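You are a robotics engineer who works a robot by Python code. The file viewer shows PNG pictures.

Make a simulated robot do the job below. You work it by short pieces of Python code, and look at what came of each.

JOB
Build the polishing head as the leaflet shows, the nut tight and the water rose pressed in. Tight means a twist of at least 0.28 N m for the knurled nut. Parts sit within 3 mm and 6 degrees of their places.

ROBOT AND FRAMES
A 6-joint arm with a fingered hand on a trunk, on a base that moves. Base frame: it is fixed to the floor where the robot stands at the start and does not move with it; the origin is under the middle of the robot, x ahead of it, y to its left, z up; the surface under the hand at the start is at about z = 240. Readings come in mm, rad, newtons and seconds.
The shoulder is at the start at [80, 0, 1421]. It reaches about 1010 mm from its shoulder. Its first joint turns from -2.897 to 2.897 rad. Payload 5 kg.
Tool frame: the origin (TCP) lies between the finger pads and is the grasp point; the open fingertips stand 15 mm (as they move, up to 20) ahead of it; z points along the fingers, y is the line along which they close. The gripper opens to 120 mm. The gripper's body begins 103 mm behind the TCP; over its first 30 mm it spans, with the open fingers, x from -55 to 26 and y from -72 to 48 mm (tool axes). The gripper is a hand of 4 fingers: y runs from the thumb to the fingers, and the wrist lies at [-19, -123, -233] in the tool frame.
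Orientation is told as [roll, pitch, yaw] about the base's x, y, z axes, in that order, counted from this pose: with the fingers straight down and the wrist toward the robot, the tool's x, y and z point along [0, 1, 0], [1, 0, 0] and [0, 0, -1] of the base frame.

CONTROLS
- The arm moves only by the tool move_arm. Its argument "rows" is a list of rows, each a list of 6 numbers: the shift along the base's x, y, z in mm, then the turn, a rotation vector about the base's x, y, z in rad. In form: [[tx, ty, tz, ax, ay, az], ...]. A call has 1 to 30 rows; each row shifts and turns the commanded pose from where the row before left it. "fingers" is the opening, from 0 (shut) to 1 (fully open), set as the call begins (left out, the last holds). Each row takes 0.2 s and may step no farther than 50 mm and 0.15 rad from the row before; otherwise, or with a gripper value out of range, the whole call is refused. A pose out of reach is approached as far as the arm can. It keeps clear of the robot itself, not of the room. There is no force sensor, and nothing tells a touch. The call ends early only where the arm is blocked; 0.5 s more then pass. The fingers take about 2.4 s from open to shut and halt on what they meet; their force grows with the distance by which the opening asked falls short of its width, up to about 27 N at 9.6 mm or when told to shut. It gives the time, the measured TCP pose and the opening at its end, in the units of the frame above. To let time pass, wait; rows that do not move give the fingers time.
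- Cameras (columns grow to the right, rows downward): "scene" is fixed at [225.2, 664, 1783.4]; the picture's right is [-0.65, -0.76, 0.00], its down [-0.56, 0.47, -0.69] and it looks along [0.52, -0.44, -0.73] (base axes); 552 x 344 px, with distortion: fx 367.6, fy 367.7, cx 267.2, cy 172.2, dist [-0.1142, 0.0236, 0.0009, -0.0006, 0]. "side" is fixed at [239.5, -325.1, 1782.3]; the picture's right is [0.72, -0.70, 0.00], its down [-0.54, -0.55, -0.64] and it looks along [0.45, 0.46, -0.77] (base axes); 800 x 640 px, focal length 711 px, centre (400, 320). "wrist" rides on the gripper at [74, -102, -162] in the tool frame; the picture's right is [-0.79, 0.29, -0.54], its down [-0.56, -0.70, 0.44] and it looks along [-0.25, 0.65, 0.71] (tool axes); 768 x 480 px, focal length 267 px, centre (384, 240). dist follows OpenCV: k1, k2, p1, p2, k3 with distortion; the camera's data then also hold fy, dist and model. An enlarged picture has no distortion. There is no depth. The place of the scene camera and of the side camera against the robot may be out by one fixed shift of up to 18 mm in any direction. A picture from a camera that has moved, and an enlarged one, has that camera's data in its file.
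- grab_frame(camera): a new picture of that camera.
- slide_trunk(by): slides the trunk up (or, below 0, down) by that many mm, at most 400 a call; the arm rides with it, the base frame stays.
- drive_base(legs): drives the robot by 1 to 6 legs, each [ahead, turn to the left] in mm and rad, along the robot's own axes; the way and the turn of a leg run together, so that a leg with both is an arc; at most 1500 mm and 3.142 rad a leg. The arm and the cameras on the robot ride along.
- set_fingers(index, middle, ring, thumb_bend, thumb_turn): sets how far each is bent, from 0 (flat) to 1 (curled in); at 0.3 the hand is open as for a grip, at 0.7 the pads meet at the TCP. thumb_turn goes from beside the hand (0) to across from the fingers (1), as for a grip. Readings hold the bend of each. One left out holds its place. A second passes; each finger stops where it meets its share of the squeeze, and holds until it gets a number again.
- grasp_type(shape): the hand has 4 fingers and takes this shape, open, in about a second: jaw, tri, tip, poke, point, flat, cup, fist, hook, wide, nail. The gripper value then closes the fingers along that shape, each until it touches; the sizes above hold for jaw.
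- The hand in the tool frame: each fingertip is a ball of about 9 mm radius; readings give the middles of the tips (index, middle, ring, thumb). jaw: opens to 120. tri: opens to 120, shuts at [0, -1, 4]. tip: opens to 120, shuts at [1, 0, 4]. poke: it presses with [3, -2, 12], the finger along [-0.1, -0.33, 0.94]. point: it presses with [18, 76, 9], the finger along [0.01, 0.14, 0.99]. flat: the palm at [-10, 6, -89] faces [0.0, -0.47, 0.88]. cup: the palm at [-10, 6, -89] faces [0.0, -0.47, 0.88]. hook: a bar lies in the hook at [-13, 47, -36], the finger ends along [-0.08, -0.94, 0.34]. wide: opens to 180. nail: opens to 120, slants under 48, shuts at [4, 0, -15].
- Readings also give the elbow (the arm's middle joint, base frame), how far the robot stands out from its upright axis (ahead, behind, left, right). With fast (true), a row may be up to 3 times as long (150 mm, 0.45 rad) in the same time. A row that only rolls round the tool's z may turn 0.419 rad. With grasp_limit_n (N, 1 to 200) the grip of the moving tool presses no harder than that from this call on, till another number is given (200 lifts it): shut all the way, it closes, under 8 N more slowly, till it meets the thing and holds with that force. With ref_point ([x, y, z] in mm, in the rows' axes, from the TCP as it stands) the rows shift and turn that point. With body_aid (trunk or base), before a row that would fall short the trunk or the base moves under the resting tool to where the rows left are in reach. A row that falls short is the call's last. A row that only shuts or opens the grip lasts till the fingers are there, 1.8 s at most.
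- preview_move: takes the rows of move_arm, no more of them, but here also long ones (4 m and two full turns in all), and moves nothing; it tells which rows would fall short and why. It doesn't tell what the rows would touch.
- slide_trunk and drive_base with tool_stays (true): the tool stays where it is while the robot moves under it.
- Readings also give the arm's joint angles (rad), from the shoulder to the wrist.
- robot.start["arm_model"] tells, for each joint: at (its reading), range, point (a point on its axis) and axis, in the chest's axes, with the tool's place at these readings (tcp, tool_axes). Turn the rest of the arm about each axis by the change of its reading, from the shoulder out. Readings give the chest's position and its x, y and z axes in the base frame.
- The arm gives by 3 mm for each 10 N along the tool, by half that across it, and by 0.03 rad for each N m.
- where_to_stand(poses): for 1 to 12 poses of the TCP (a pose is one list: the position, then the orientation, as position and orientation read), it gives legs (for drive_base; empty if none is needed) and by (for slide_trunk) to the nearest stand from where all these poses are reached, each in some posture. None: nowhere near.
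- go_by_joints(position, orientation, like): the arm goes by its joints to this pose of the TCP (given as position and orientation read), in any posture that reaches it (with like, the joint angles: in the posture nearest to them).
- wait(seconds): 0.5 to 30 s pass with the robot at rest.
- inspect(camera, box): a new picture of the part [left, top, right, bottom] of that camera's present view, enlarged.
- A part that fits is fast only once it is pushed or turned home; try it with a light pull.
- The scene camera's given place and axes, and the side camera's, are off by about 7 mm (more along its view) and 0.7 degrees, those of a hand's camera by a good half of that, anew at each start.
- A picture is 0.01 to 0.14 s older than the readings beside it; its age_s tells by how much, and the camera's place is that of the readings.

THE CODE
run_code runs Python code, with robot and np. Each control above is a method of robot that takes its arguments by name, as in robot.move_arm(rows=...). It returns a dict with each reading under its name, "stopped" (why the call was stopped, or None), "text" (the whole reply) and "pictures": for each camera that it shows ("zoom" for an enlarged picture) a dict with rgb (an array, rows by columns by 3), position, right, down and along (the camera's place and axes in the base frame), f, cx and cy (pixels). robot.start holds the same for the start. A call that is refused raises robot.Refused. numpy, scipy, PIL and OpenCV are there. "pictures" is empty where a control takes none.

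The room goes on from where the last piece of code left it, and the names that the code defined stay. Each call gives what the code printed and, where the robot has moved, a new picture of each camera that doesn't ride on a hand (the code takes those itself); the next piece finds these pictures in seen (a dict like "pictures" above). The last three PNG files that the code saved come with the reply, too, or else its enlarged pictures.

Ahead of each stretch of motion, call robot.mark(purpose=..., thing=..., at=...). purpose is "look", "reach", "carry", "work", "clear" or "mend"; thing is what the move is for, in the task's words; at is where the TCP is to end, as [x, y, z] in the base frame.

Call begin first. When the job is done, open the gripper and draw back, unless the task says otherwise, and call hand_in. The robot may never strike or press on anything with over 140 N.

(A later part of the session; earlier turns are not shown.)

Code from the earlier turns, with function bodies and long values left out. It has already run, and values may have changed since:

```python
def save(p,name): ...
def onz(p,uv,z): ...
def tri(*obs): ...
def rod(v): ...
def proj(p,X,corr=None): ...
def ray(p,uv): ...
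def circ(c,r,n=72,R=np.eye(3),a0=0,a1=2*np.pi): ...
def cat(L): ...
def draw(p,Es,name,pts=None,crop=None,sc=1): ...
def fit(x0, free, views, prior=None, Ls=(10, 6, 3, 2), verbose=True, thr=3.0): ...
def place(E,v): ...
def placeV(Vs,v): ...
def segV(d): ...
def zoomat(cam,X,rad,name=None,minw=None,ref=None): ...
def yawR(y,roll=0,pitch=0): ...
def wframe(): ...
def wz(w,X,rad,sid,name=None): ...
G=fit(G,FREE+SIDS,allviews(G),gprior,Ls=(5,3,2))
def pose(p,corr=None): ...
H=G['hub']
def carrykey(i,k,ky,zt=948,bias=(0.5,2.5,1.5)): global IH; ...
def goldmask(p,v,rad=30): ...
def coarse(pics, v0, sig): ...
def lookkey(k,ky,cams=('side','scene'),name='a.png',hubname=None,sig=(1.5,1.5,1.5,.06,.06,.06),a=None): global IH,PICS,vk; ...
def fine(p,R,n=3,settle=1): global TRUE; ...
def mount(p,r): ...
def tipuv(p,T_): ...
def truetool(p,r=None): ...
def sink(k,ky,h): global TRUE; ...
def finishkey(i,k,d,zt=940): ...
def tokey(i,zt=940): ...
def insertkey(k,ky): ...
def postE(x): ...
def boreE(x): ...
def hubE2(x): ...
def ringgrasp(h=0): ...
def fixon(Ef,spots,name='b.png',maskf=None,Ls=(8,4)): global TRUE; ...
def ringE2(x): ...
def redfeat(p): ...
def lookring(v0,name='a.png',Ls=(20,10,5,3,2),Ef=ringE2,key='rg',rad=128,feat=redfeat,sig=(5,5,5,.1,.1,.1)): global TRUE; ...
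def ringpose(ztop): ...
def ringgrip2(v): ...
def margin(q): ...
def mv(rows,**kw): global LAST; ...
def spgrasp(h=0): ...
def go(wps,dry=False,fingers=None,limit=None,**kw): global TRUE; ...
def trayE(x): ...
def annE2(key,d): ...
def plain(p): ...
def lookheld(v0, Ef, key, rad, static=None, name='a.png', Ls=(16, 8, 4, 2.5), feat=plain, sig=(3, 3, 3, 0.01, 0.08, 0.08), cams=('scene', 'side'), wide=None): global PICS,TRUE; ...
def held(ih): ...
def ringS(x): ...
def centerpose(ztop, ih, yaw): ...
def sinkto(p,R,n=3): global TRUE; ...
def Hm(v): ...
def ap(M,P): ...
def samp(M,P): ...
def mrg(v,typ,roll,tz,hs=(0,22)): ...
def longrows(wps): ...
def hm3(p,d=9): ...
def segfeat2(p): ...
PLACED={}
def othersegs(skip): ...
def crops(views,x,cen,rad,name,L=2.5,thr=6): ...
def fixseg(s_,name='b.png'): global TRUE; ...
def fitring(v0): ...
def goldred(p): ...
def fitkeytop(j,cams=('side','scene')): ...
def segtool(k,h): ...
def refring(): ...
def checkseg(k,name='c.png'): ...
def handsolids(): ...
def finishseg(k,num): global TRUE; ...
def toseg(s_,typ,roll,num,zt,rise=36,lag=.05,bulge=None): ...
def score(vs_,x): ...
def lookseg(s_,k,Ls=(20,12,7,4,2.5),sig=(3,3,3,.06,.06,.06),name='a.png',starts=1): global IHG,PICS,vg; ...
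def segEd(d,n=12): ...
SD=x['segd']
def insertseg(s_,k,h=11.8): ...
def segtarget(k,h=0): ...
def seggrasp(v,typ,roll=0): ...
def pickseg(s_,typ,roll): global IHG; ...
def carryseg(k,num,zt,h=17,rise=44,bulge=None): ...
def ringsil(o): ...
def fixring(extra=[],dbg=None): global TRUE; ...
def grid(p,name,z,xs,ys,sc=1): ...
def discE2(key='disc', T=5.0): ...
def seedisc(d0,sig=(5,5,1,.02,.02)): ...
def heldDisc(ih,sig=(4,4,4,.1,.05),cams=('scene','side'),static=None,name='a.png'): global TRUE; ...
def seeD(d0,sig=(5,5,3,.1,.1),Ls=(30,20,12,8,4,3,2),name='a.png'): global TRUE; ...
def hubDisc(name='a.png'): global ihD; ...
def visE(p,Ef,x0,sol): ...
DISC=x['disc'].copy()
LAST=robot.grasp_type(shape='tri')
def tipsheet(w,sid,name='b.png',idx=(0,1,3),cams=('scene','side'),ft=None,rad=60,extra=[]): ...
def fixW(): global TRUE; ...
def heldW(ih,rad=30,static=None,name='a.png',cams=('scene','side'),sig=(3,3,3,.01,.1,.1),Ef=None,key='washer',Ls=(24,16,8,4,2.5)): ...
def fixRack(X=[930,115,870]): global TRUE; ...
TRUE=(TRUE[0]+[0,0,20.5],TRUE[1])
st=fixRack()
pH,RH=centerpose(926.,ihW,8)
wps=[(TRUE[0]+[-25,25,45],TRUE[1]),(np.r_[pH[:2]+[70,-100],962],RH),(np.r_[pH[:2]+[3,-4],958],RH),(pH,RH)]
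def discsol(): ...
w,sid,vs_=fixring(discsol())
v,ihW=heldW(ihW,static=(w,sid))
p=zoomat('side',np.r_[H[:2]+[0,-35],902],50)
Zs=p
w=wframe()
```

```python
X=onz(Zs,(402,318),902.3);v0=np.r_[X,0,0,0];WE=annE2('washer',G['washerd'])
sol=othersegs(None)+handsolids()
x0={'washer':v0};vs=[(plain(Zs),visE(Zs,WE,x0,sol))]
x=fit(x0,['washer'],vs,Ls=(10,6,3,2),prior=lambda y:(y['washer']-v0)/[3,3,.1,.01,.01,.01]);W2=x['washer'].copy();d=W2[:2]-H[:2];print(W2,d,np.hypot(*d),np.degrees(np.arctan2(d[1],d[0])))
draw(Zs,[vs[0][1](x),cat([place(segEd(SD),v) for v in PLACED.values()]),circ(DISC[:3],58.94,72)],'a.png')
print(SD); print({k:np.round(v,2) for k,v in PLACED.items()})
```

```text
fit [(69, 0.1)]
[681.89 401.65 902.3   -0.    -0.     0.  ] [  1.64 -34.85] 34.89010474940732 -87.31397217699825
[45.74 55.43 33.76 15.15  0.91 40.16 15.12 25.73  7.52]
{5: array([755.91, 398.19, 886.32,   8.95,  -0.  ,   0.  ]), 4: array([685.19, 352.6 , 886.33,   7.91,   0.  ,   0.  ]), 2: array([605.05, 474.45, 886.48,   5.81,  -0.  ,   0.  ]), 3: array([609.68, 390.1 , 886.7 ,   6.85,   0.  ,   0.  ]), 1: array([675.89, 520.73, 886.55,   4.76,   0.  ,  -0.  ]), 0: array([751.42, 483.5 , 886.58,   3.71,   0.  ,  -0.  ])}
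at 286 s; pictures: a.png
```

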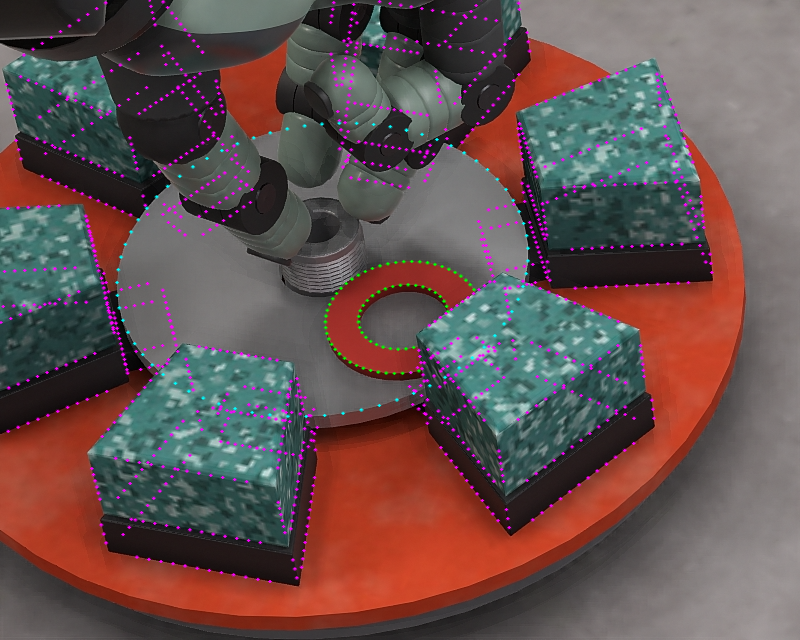

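```python
Rn=yawR(36);pn=np.r_[W2[:2],950]
robot.mark(purpose='mend',thing='red washer',at=[float(a) for a in np.r_[W2[:2],903]])
go([(TRUE[0]+[0,0,16],TRUE[1]),(pn,Rn)],fingers=.3,vmax=25,blend=6)
LAST=robot.grasp_type(shape='nail');print(LAST['text'])
```

```text
n 7 m 0.18 t 287.4 at [680.8 401.1 952.2] read-aim [-1.09 -0.55  2.2 ] [ 3.38 -1.25 -0.32] gap 34.6
time: 288.2
position: [680.8, 401.0, 952.1]
orientation: [0.001, 0.0, 0.624]
finger_gap: 115.2
shape: nail
bend: [0.3, 0.91, 0.95, 0.33, 0.97]
fingertips: [[0.9, 67.6, 2.7], [-12.0, -4.4, -51.9], [-33.5, -9.0, -65.8], [-0.7, -69.0, 1.4]]
joint angles: [-0.4, 0.031, 0.0, 2.143, 0.103, -1.538, -0.141]
elbow: [320.7, 182.1, 1025.8]
trunk travel left (down, up): [-708.0, 132.0]
robot x, y, heading: [197.0, 156.7, 0.056]
stands out: [570.0, 296.0, 338.0, 338.0]
chest position: [195.8, 154.7, 1429.2]
chest axes: [[0.9985, 0.0545, 0.0], [-0.0545, 0.9985, 0.0], [0.0, 0.0, 1.0]]
at 288 s; pictures: scene, side
```

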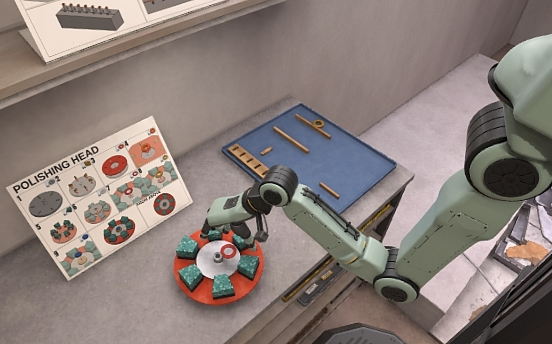

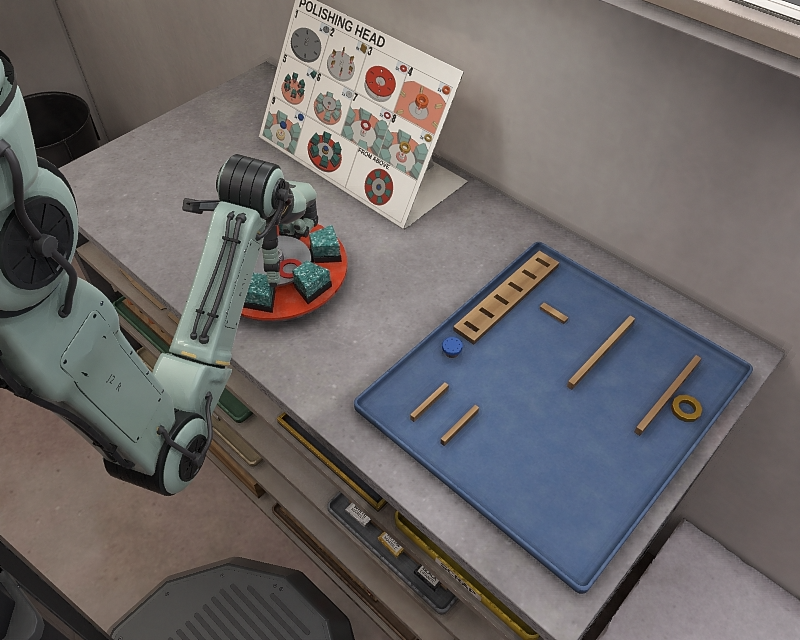

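```python
mv([[0,0,-3.,0,0,0]]*5+[[0]*6]*2,fingers=50/120);TRUE=(TRUE[0]+[0,0,-15],TRUE[1]);print(LAST['position'],LAST['fingertips'],LAST['finger_gap'],LAST['time'])
w,sid,vs_=fixring(discsol())
tips=tipsheet(w,sid,idx=(0,3),rad=55,extra=[WE({'washer':W2})]);print(tips);save(w,'a.png')
```

```text
[680.5, 401.0, 936.9] [[2.2, 35.1, -12.6], [-11.5, -3.6, -55.6], [-33.5, -9.0, -65.8], [0.9, -35.7, -14.7]] 50.7 289.9
ring moved [-0.01  0.  ]
fit [(96, 0.11), (366, 0.3), (44, 0.31), (256, 0.27)]
wrist offset [-1.21 -2.14 -1.17  0.12  0.34  1.59]
true-aim [-2.09  0.07  0.82]
[array([706.96, 424.06, 948.41]), array([650.34, 381.53, 950.53])]
at 290 s; pictures: scene, side, b.png, a.png
```

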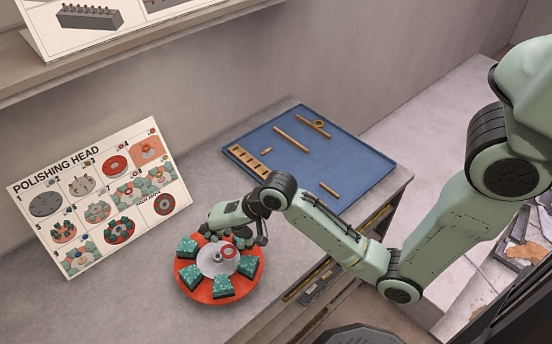

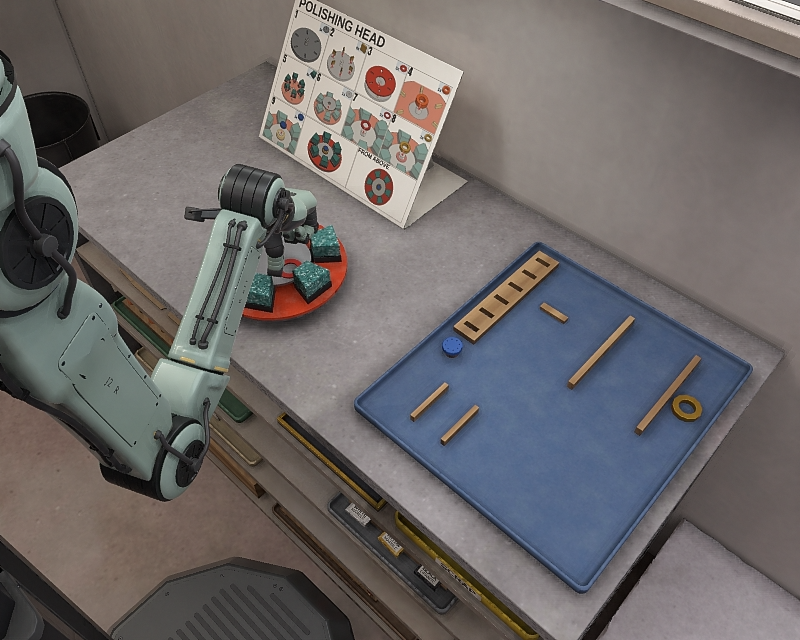

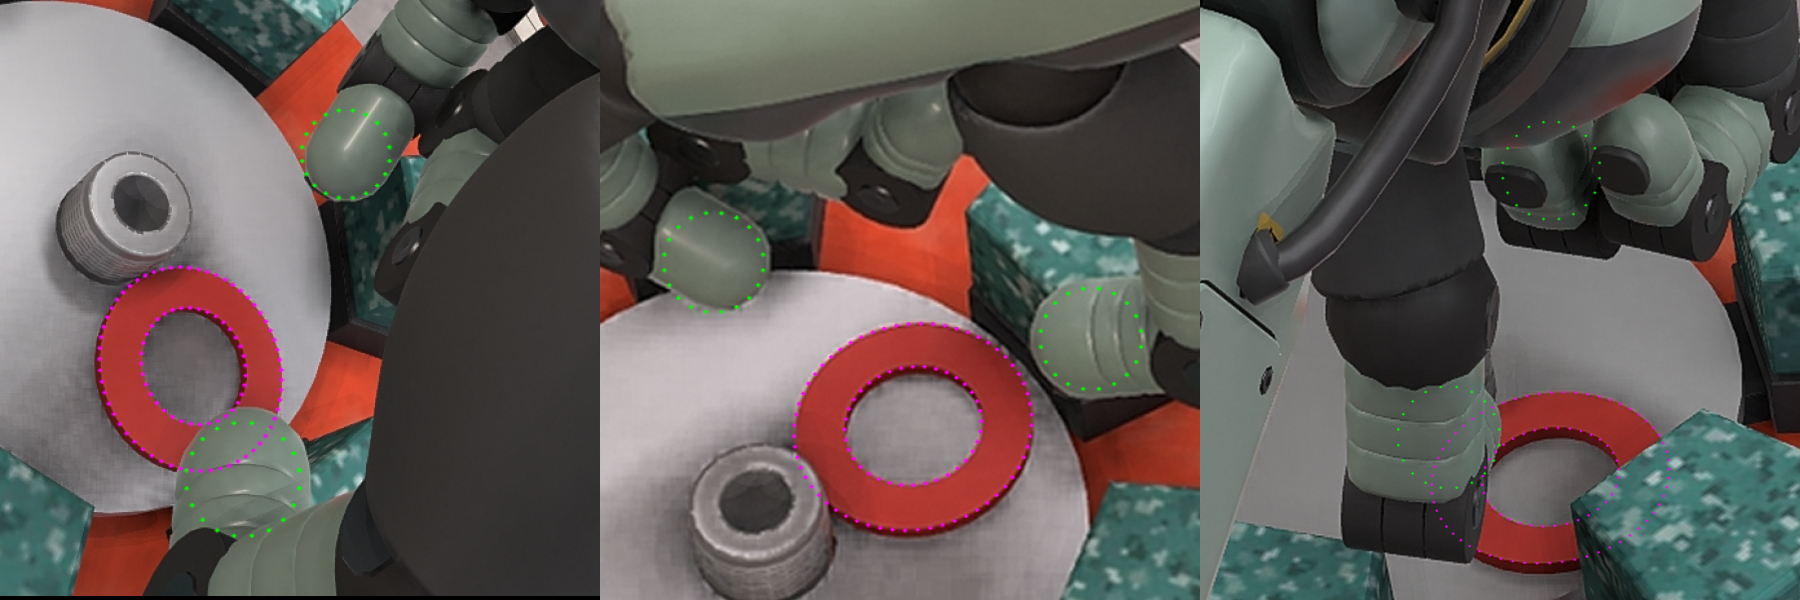

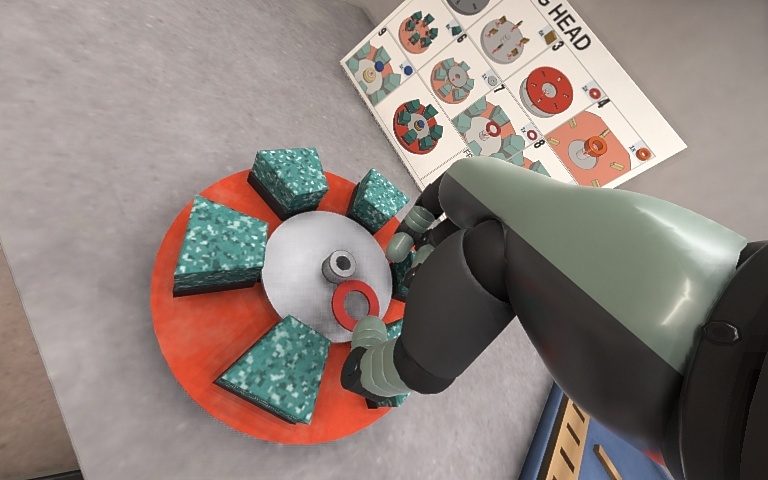

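```python
Pc=zoomat('scene',tips[1]+[-8,-6,5],35,'a.png');Pi=zoomat('scene',tips[0]+[8,6,5],35,'b.png');Pw=wz(w,tips[1]+[-12,-8,8],35,sid,'c.png')
print(proj(Pc,tips[1]),proj(Pi,tips[0]),proj(Pw,tips[1]))
```

```text
[[256.54 172.17]] [[300.5  181.61]] [[394.55 149.49]]
at 290 s; pictures: a.png, b.png, c.png
```

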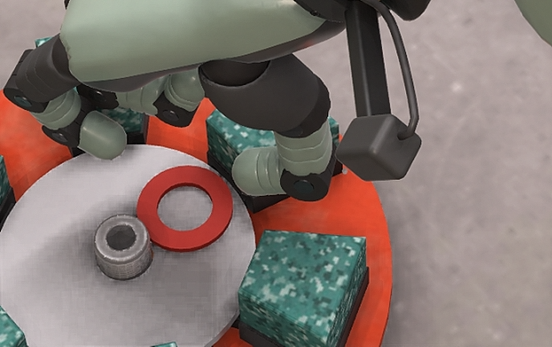

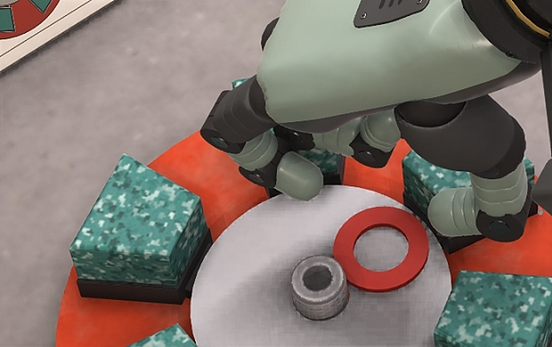

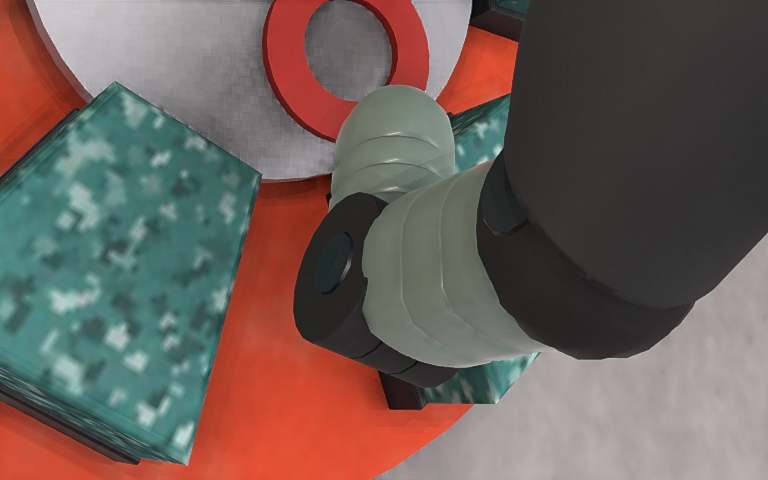

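```python
X,e=tri((Pc,(310,188)),(Pw,(335,262)));print('thumb IP cap',TRUE[1].T@(X-TRUE[0]),e)
def onx(p,uv,xt):
    o,d=ray(p,uv);n=TRUE[1][:,0];t=((TRUE[0]+n*xt-o)@n)/(d@n);return TRUE[1].T@(o+t*d-TRUE[0])
print('index DIP cap',onx(Pc,(57,137),14),'PIP',onx(Pc,(18,83),15),'thumb MP',onx(Pc,(318,120),13))
for k,v in PLACED.items():
    for V in placeV(segV(SD),v)[:3]:
        if k in (3,4): print(k,np.round(V-np.r_[H[:2],0],1).tolist())
```

```text
thumb IP cap [ 13.54 -63.67 -34.72] [1.1, 1.1]
index DIP cap [ 14.    51.12 -26.95] PIP [ 15.    64.12 -64.47] thumb MP [ 13.   -68.9  -85.95]
4 [[33.9, -105.2, 886.3], [20.5, -60.1, 886.3], [-13.2, -62.0, 886.3], [-21.5, -108.3, 886.3], [33.9, -105.2, 901.5], [20.5, -60.1, 901.5], [-13.2, -62.0, 901.5], [-21.5, -108.3, 901.5]]
4 [[32.7, -104.3, 901.5], [19.8, -61.1, 901.5], [-12.4, -62.9, 901.5], [-20.4, -107.3, 901.5], [32.7, -104.4, 926.5], [19.9, -61.1, 926.5], [-12.4, -62.9, 926.5], [-20.4, -107.3, 926.5]]
4 [[16.5, -60.4, 886.3], [15.7, -45.3, 886.3], [-10.0, -46.7, 886.3], [-9.2, -61.8, 886.3], [16.5, -60.4, 893.9], [15.7, -45.3, 893.9], [-10.0, -46.7, 893.9], [-9.2, -61.8, 893.9]]
3 [[-74.9, -82.1, 886.7], [-42.2, -48.3, 886.7], [-60.4, -19.8, 886.7], [-104.8, -35.4, 886.7], [-74.9, -82.1, 901.8], [-42.2, -48.3, 901.9], [-60.4, -19.8, 901.9], [-104.8, -35.4, 901.9]]
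3 [[-74.7, -80.6, 901.8], [-43.4, -48.2, 901.9], [-60.8, -20.9, 901.9], [-103.4, -35.9, 901.9], [-74.7, -80.6, 926.9], [-43.4, -48.2, 926.9], [-60.8, -20.9, 926.9], [-103.4, -35.9, 926.9]]
3 [[-44.4, -44.9, 886.7], [-31.6, -36.7, 886.7], [-45.5, -15.1, 886.7], [-58.3, -23.2, 886.7], [-44.4, -44.9, 894.2], [-31.6, -36.7, 894.2], [-45.5, -15.1, 894.2], [-58.3, -23.2, 894.2]]
at 290 s; pictures: none, as the robot has not moved
```

```python
Rn=yawR(37.5);ax=Rn[:,0];Rn=rod(ax*np.radians(-1.0))@Rn
print((Rn@np.array([0,35,-12.6]))[2],(Rn@np.array([0,-35,-14.7]))[2])
pn=np.r_[W2[:2],917.5]-Rn@np.array([2.,-.3,-13.8])
go([(pn+[0,0,18],Rn),(pn,Rn)],fingers=39/120,vmax=14,blend=3);print(LAST['fingertips'])
w,sid,vs_=fixring(discsol())
tips=tipsheet(w,sid,idx=(0,3),rad=45,extra=[WE({'washer':W2})]);print([t-W2[:3] for t in tips])
```

```text
13.208915184275453 14.086926893494027
n 5 m 0.21 t 291.1 at [684.8 400.2 904.3] read-aim [ 1.27 -0.19  0.59] [ 1.5   2.98 -3.45] gap 39.4
[[2.7, 28.4, -14.7], [-12.1, -4.3, -55.3], [-33.5, -9.0, -65.8], [3.0, -28.6, -17.4]]
ring moved [-0. -0.]
fit [(88, 0.18), (344, 0.26), (32, 0.25), (189, 0.29)]
wrist offset [-1.04  0.4  -1.5   1.45  1.22  1.68]
true-aim [ 0.18  0.19 -0.64]
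[array([22.63, 18.07, 15.96]), array([-22.92, -16.25,  17.7 ])]
at 291 s; pictures: scene, side, b.png
```

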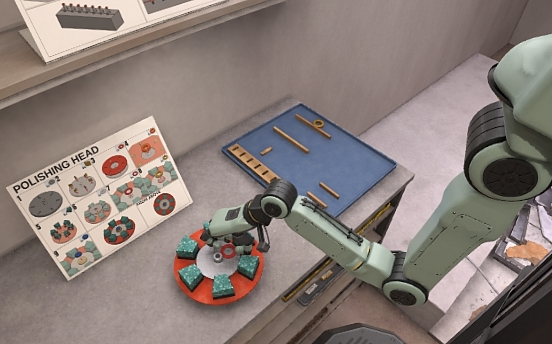

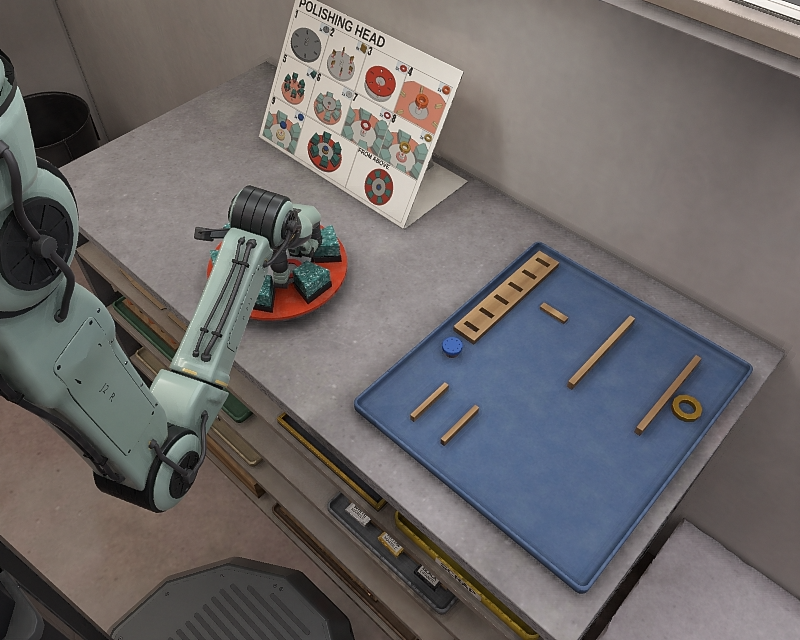

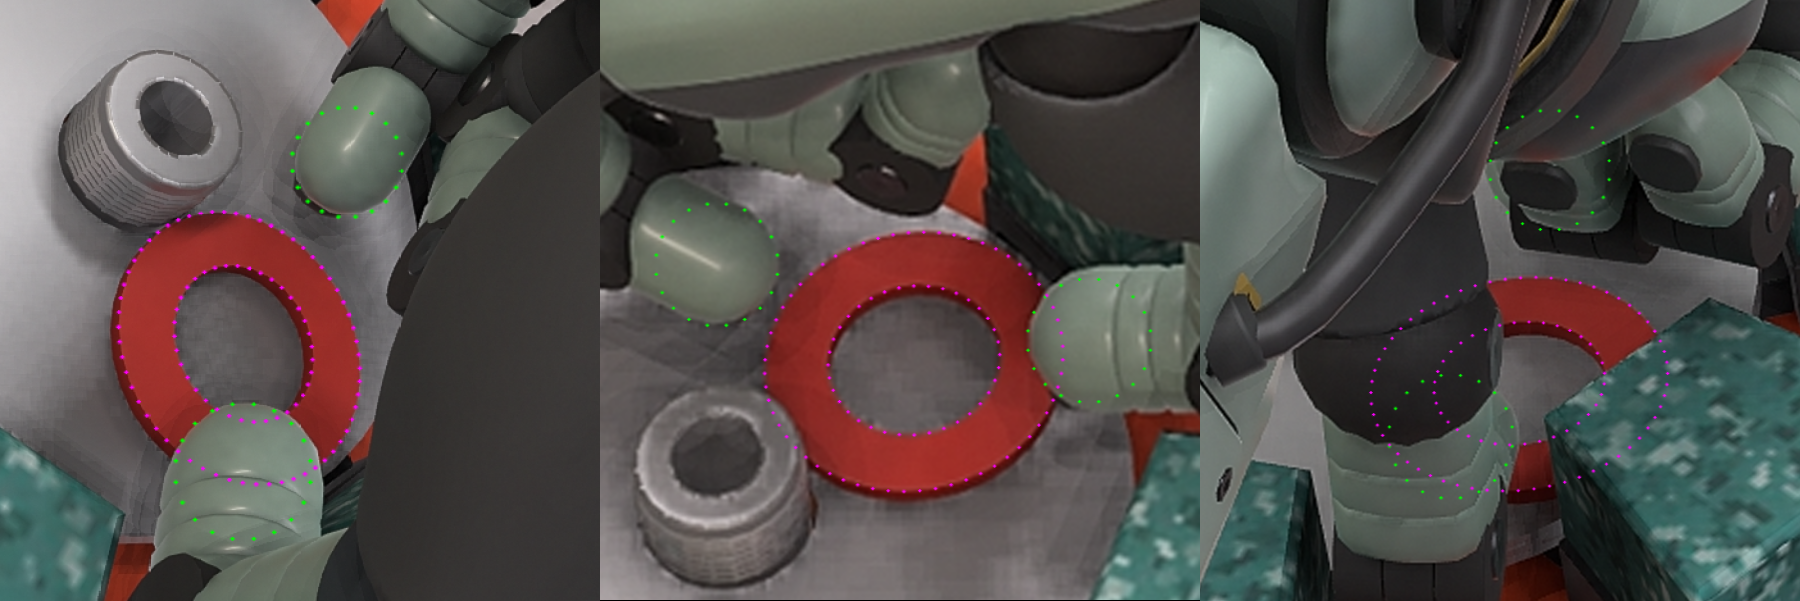

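```python
Xk=TRUE[0]+TRUE[1]@np.array([-22,15,-40.])
Pc=zoomat('scene',Xk,35,'a.png');Ps=zoomat('side',Xk,40,'b.png');Pw=wz(w,Xk,40,sid,'c.png')
print(LAST['fingertips'],TRUE[0])
```

```text
[[2.7, 28.4, -14.7], [-12.1, -4.3, -55.3], [-33.5, -9.0, -65.8], [3.0, -28.6, -17.4]] [683.71 400.57 903.07]
at 291 s; pictures: a.png, b.png, c.png
```

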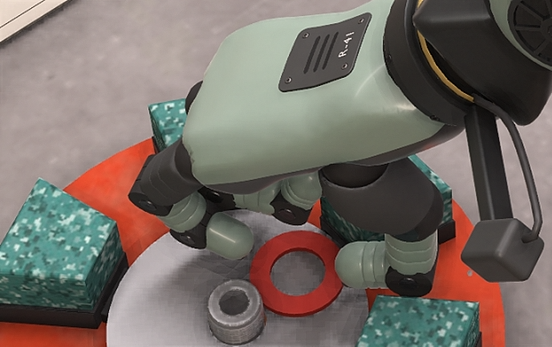

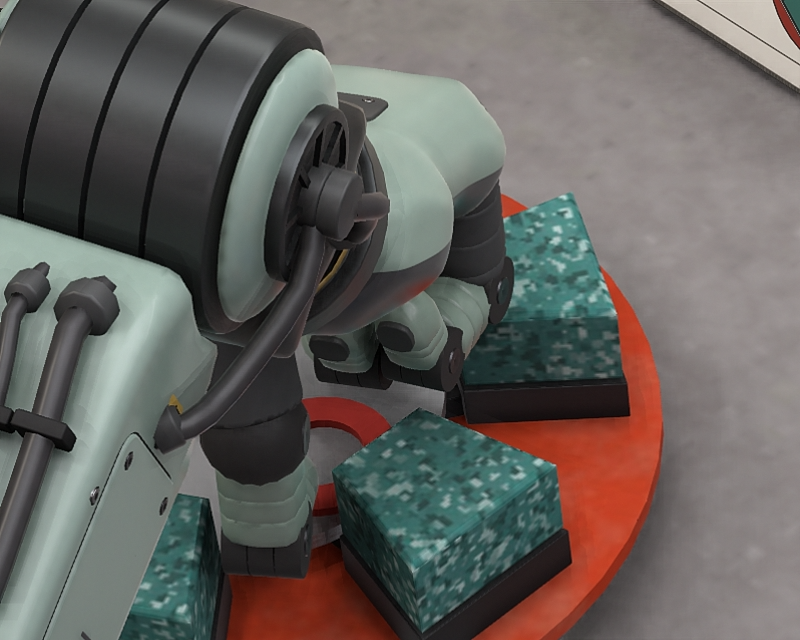

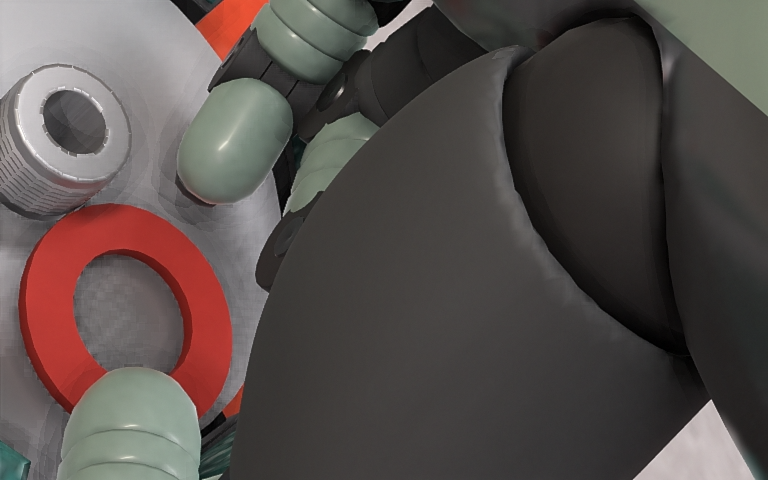

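```python
X,e=tri((Pc,(287,210)),(Pw,(288,232)));print('middle DIP cap',TRUE[1].T@(X-TRUE[0]),X-np.r_[H[:2],0],e)
for nm,uv in [('ring DIP',(453,360)),('ring PIP',(505,288))]:
    t=onx(Ps,uv,-45);X=TRUE[0]+TRUE[1]@t;print(nm,t,X-np.r_[H[:2],0])
t=onx(Pw,(338,92),0);print('middle PIP',t,TRUE[0]+TRUE[1]@t-np.r_[H[:2],0])
```

```text
middle DIP cap [ -3.41   4.04 -38.54] [  8.34 -36.73 941.65] [1.2, 1.2]
ring DIP [-45.   -12.44 -55.92] [ 20.24 -80.04 958.56]
ring PIP [-45.    41.75 -29.43] [ 63.63 -46.84 932.98]
middle PIP [  0.    29.53 -45.52] [ 26.47 -18.67 949.08]
at 291 s; pictures: none, as the robot has not moved
```

```python
sinkto(TRUE[0]+[.1,-.8,-9.],TRUE[1],3)
w,sid,vs_=fixring(discsol())
tips=tipsheet(w,sid,idx=(0,3),rad=45,extra=[WE({'washer':W2})]);print([t-W2[:3] for t in tips])
```

```text
sink t 292.2 [ 0.1 -0.8 -9. ] read-aim [2.59 0.83 1.23] [[2.7, 28.4, -14.7], [-12.1, -4.3, -55.3], [-32.6, -9.3, -65.6], [1.9, -28.7, -16.6]] 38.8
ring moved [ 0. -0.]
fit [(85, 0.14), (347, 0.3), (27, 0.21), (167, 0.38)]
wrist offset [-1.37 -1.73 -1.22  1.04 -0.4   0.62]
true-aim [1.31 0.52 1.07]
[array([24.04, 17.79,  8.03]), array([-20.93, -17.44,   8.95])]
at 292 s; pictures: scene, side, b.png
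```

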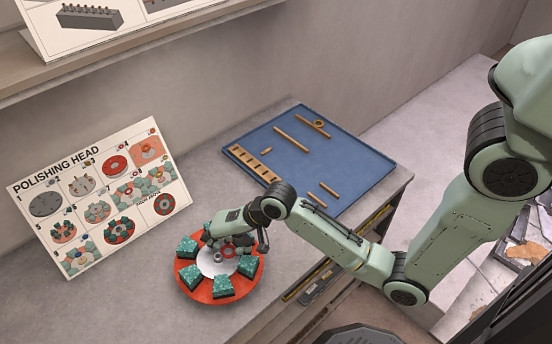

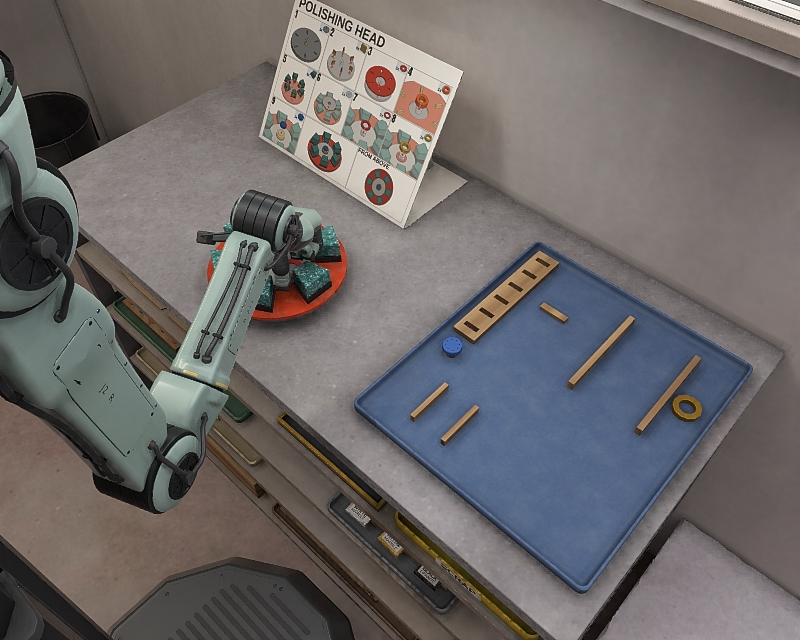

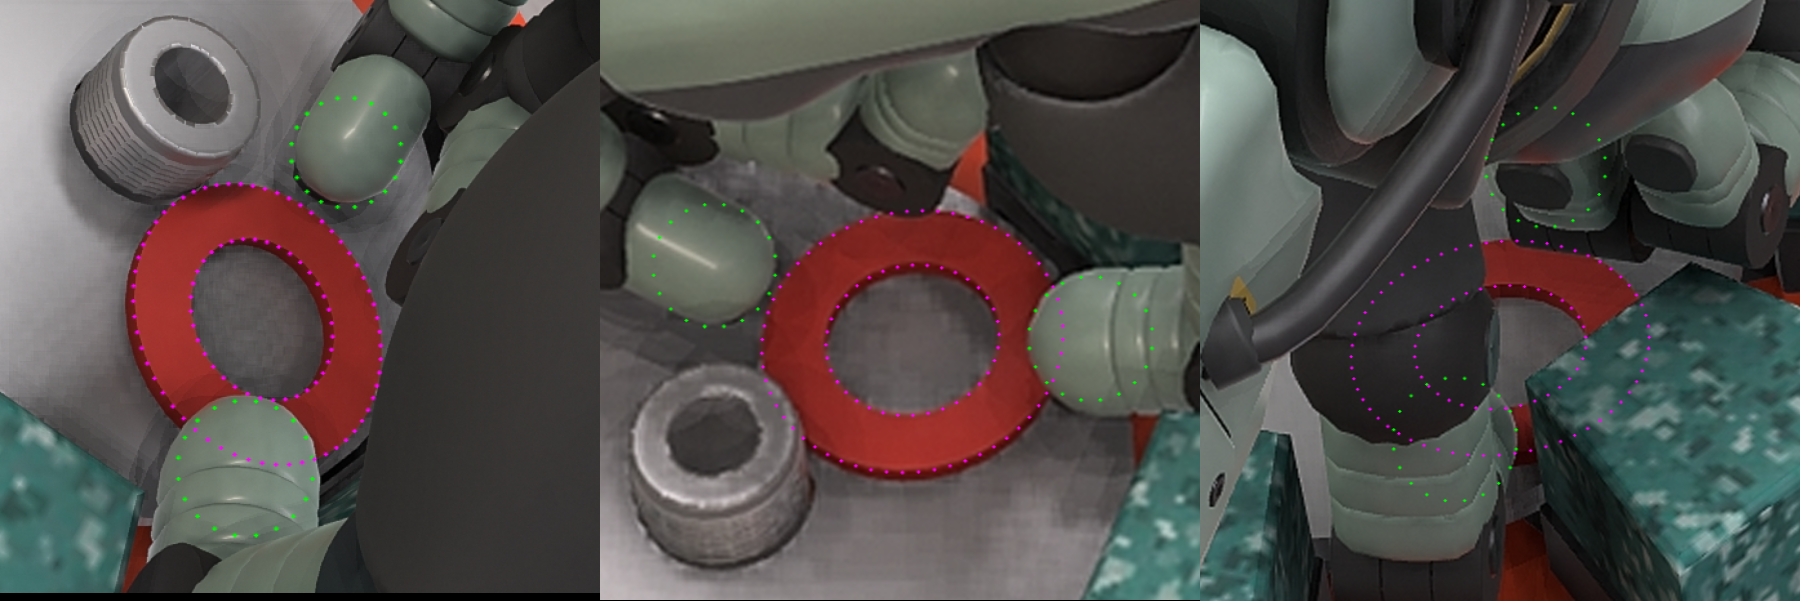

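```python
mv([[-.6,0,-.8,0,0,0],[0]*6],fingers=0.,grasp_limit_n=5);TRUE=(TRUE[0]+[-.6,0,-.5],TRUE[1]);print(LAST['position'],LAST['fingertips'],LAST['finger_gap'],LAST['time'])
w,sid,vs_=fixring(discsol());ihW=(TRUE[1].T@(W2[:3]-TRUE[0]),TRUE[1].T)
v,ihW=heldW(ihW,static=(w,sid),cams=('scene',),Ls=(14,8,4,2.5))
tips=tipsheet(w,sid,idx=(0,3),rad=45);print([t-v[:3] for t in tips])
```

```text
[685.6, 399.6, 895.7] [[3.1, 27.4, -14.8], [-12.1, -4.3, -55.3], [-32.6, -9.3, -65.6], [1.9, -23.5, -16.6]] 33.3 293.0
ring moved [0.   0.01]
fit [(86, 0.16), (337, 0.26), (29, 0.18), (160, 0.32)]
wrist offset [-0.75 -0.52 -1.17  0.57 -1.04  1.  ]
true-aim [-0.09 -0.45 -0.05]
fit [(17, 0.18), (78, 0.18)]
washer [681.49 401.45 902.75] [ 0.4  -0.45] in hand [ 3.1  -1.23 -8.17] normal [ 0.    0.01 -1.  ] off axis [  1.24 -35.05]
[array([22.71, 17.24,  7.12]), array([-17.09, -14.55,   8.04])]
at 293 s; pictures: scene, side, a.png, b.png
```

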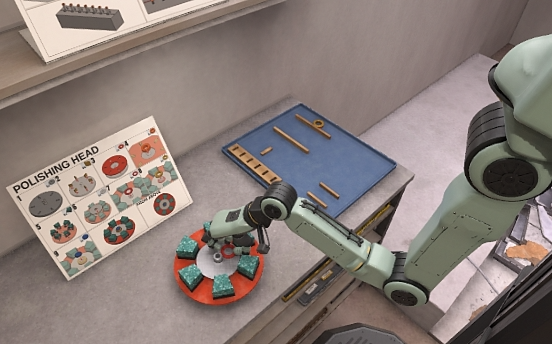

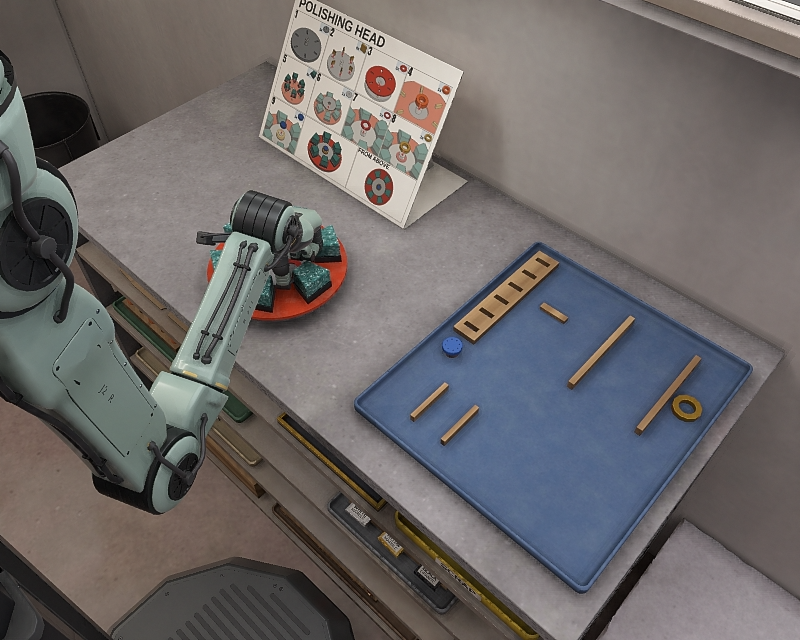

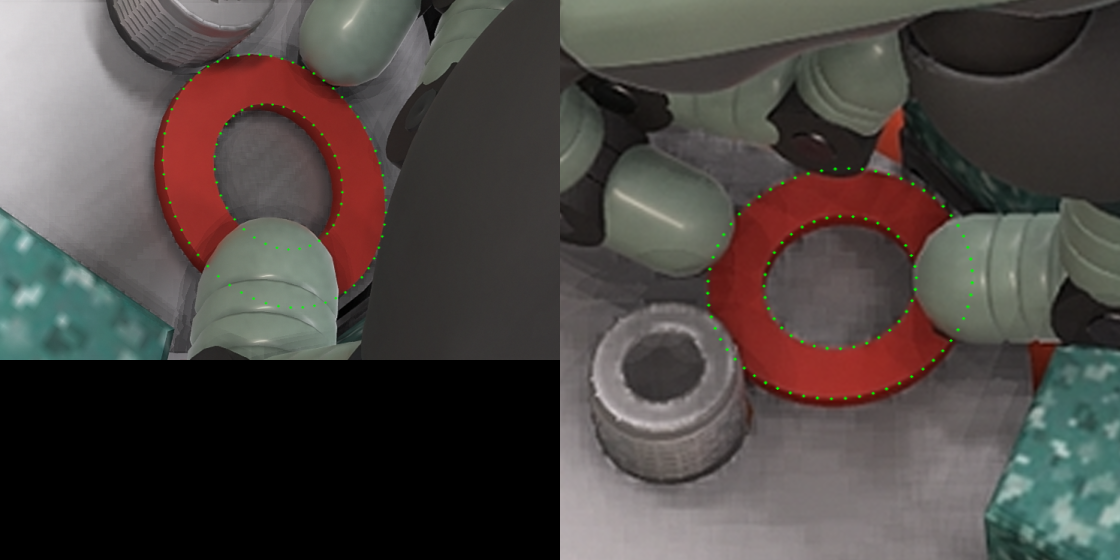

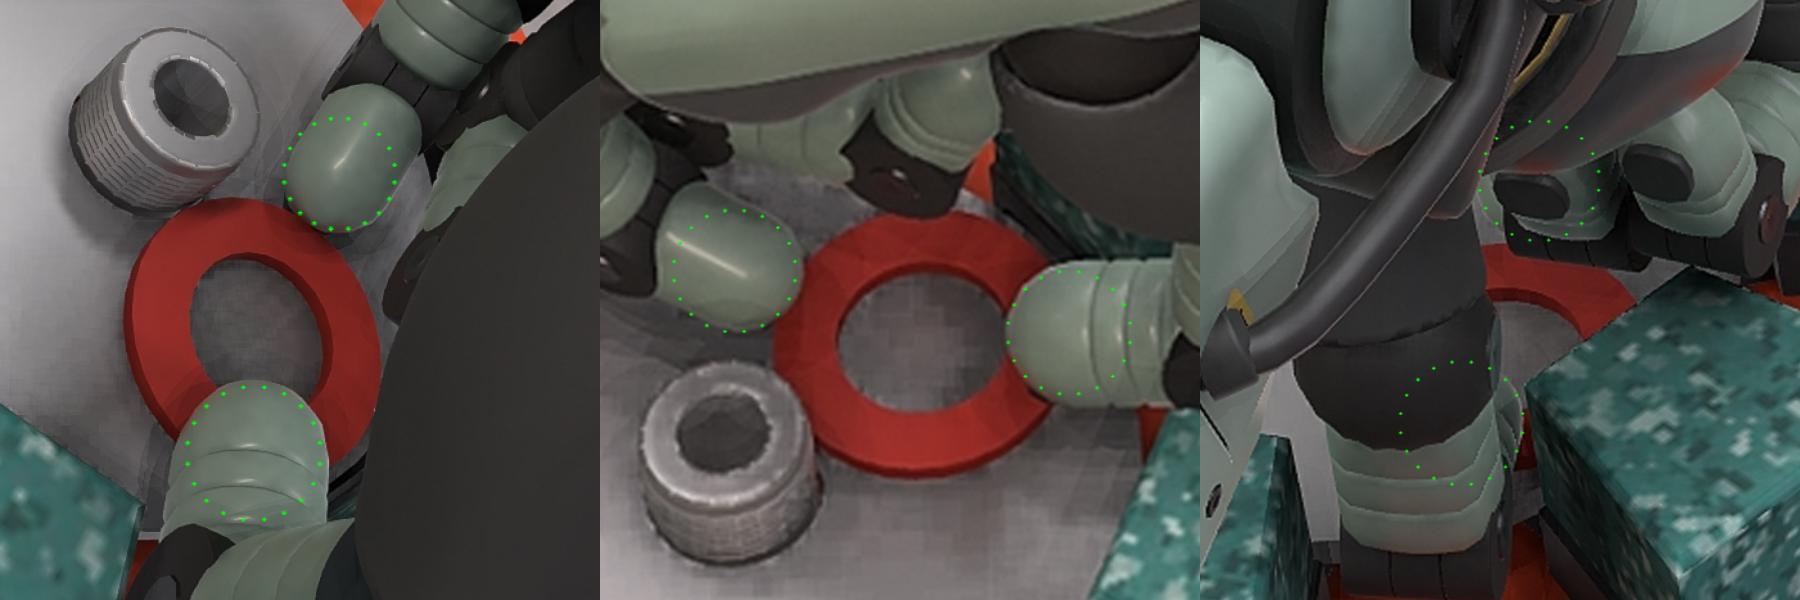

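```python
mv([[0,0,4.,0,0,0],[0,0,8.,0,0,0],[0,0,8.,0,0,0]]);TRUE=(TRUE[0]+[0,0,19.5],TRUE[1]);print(LAST['position'],LAST['fingertips'],LAST['finger_gap'],LAST['time'])
w,sid,vs_=fixring(discsol())
v,ih2=heldW(ihW,static=(w,sid),cams=('scene',),Ls=(14,8,4,2.5))
```

```text
[684.7, 398.7, 913.6] [[3.0, 26.8, -15.2], [-12.1, -4.3, -55.3], [-32.6, -9.3, -65.6], [3.0, -18.1, -17.6]] 30.9 294.1
ring moved [-0.01 -0.01]
fit [(92, 0.17), (385, 0.28), (34, 0.33), (244, 0.35)]
wrist offset [-1.76 -1.92 -1.44 -0.58 -0.47  0.93]
true-aim [-0.77 -0.3  -1.42]
fit [(9, 0.36), (42, 0.73)]
washer [684.59 403.43 915.78] [20.24 -9.44] in hand [ 2.51  3.16 -3.05] normal [-0.17 -0.32 -0.93] off axis [  4.34 -33.06]
at 296 s; pictures: scene, side, a.png
```

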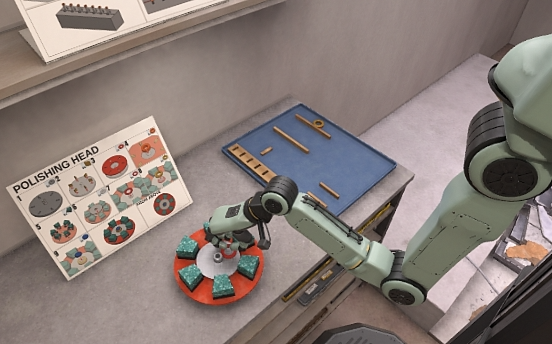

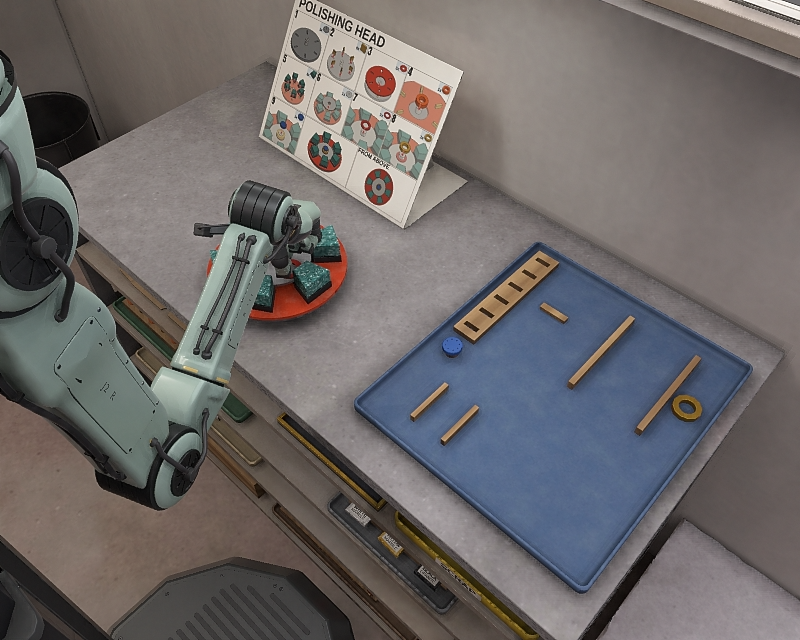

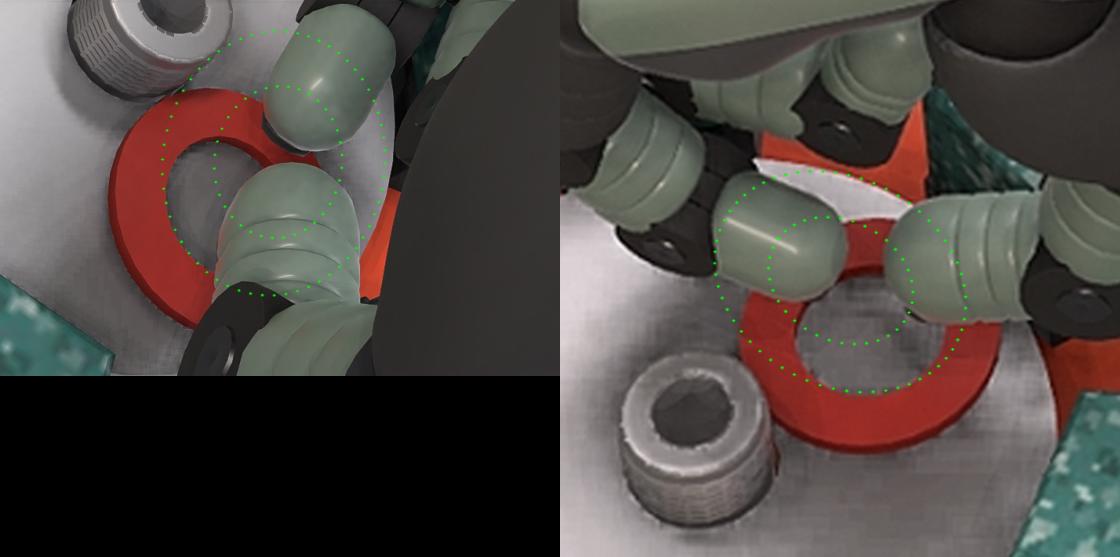

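```python
r=robot.wait(seconds=.5);LAST=r;print(r['fingertips'],r['finger_gap'],r['position'])
w,sid,vs_=fixring(discsol())
Xk=TRUE[0]+TRUE[1]@np.array([3,2,-10.])
Pc=zoomat('scene',Xk,20);Pw=wz(w,Xk,20,sid)
tips=[TRUE[0]+TRUE[1]@np.array(LAST['fingertips'][i]) for i in (0,3)]
draw(Pw,[cat([circ(t,9,30,pose(Pw)[0].T) for t in tips])],'a.png',sc=2);draw(Pc,[cat([circ(t,9,30,pose(Pc)[0].T) for t in tips])],'b.png',crop=[196,120,356,230],sc=8)
print(proj(Pw,np.array(tips)),proj(Pc,np.array(tips)))
```

```text
[[5.7, 7.4, -14.0], [-10.9, -3.5, -55.9], [-33.5, -7.3, -64.7], [2.8, -9.3, -16.3]] 0.0 [684.6, 398.6, 913.3]
ring moved [0. 0.]
fit [(92, 0.17), (385, 0.28), (35, 0.3), (242, 0.35)]
wrist offset [-1.74 -1.96 -1.49 -0.34 -0.17  0.96]
true-aim [-0.04 -0.   -0.08]
[[409.21 156.14]
 [397.28 279.9 ]] [[264.95 171.05]
 [302.58 170.62]]
at 296 s; pictures: scene, side, a.png, b.png
```

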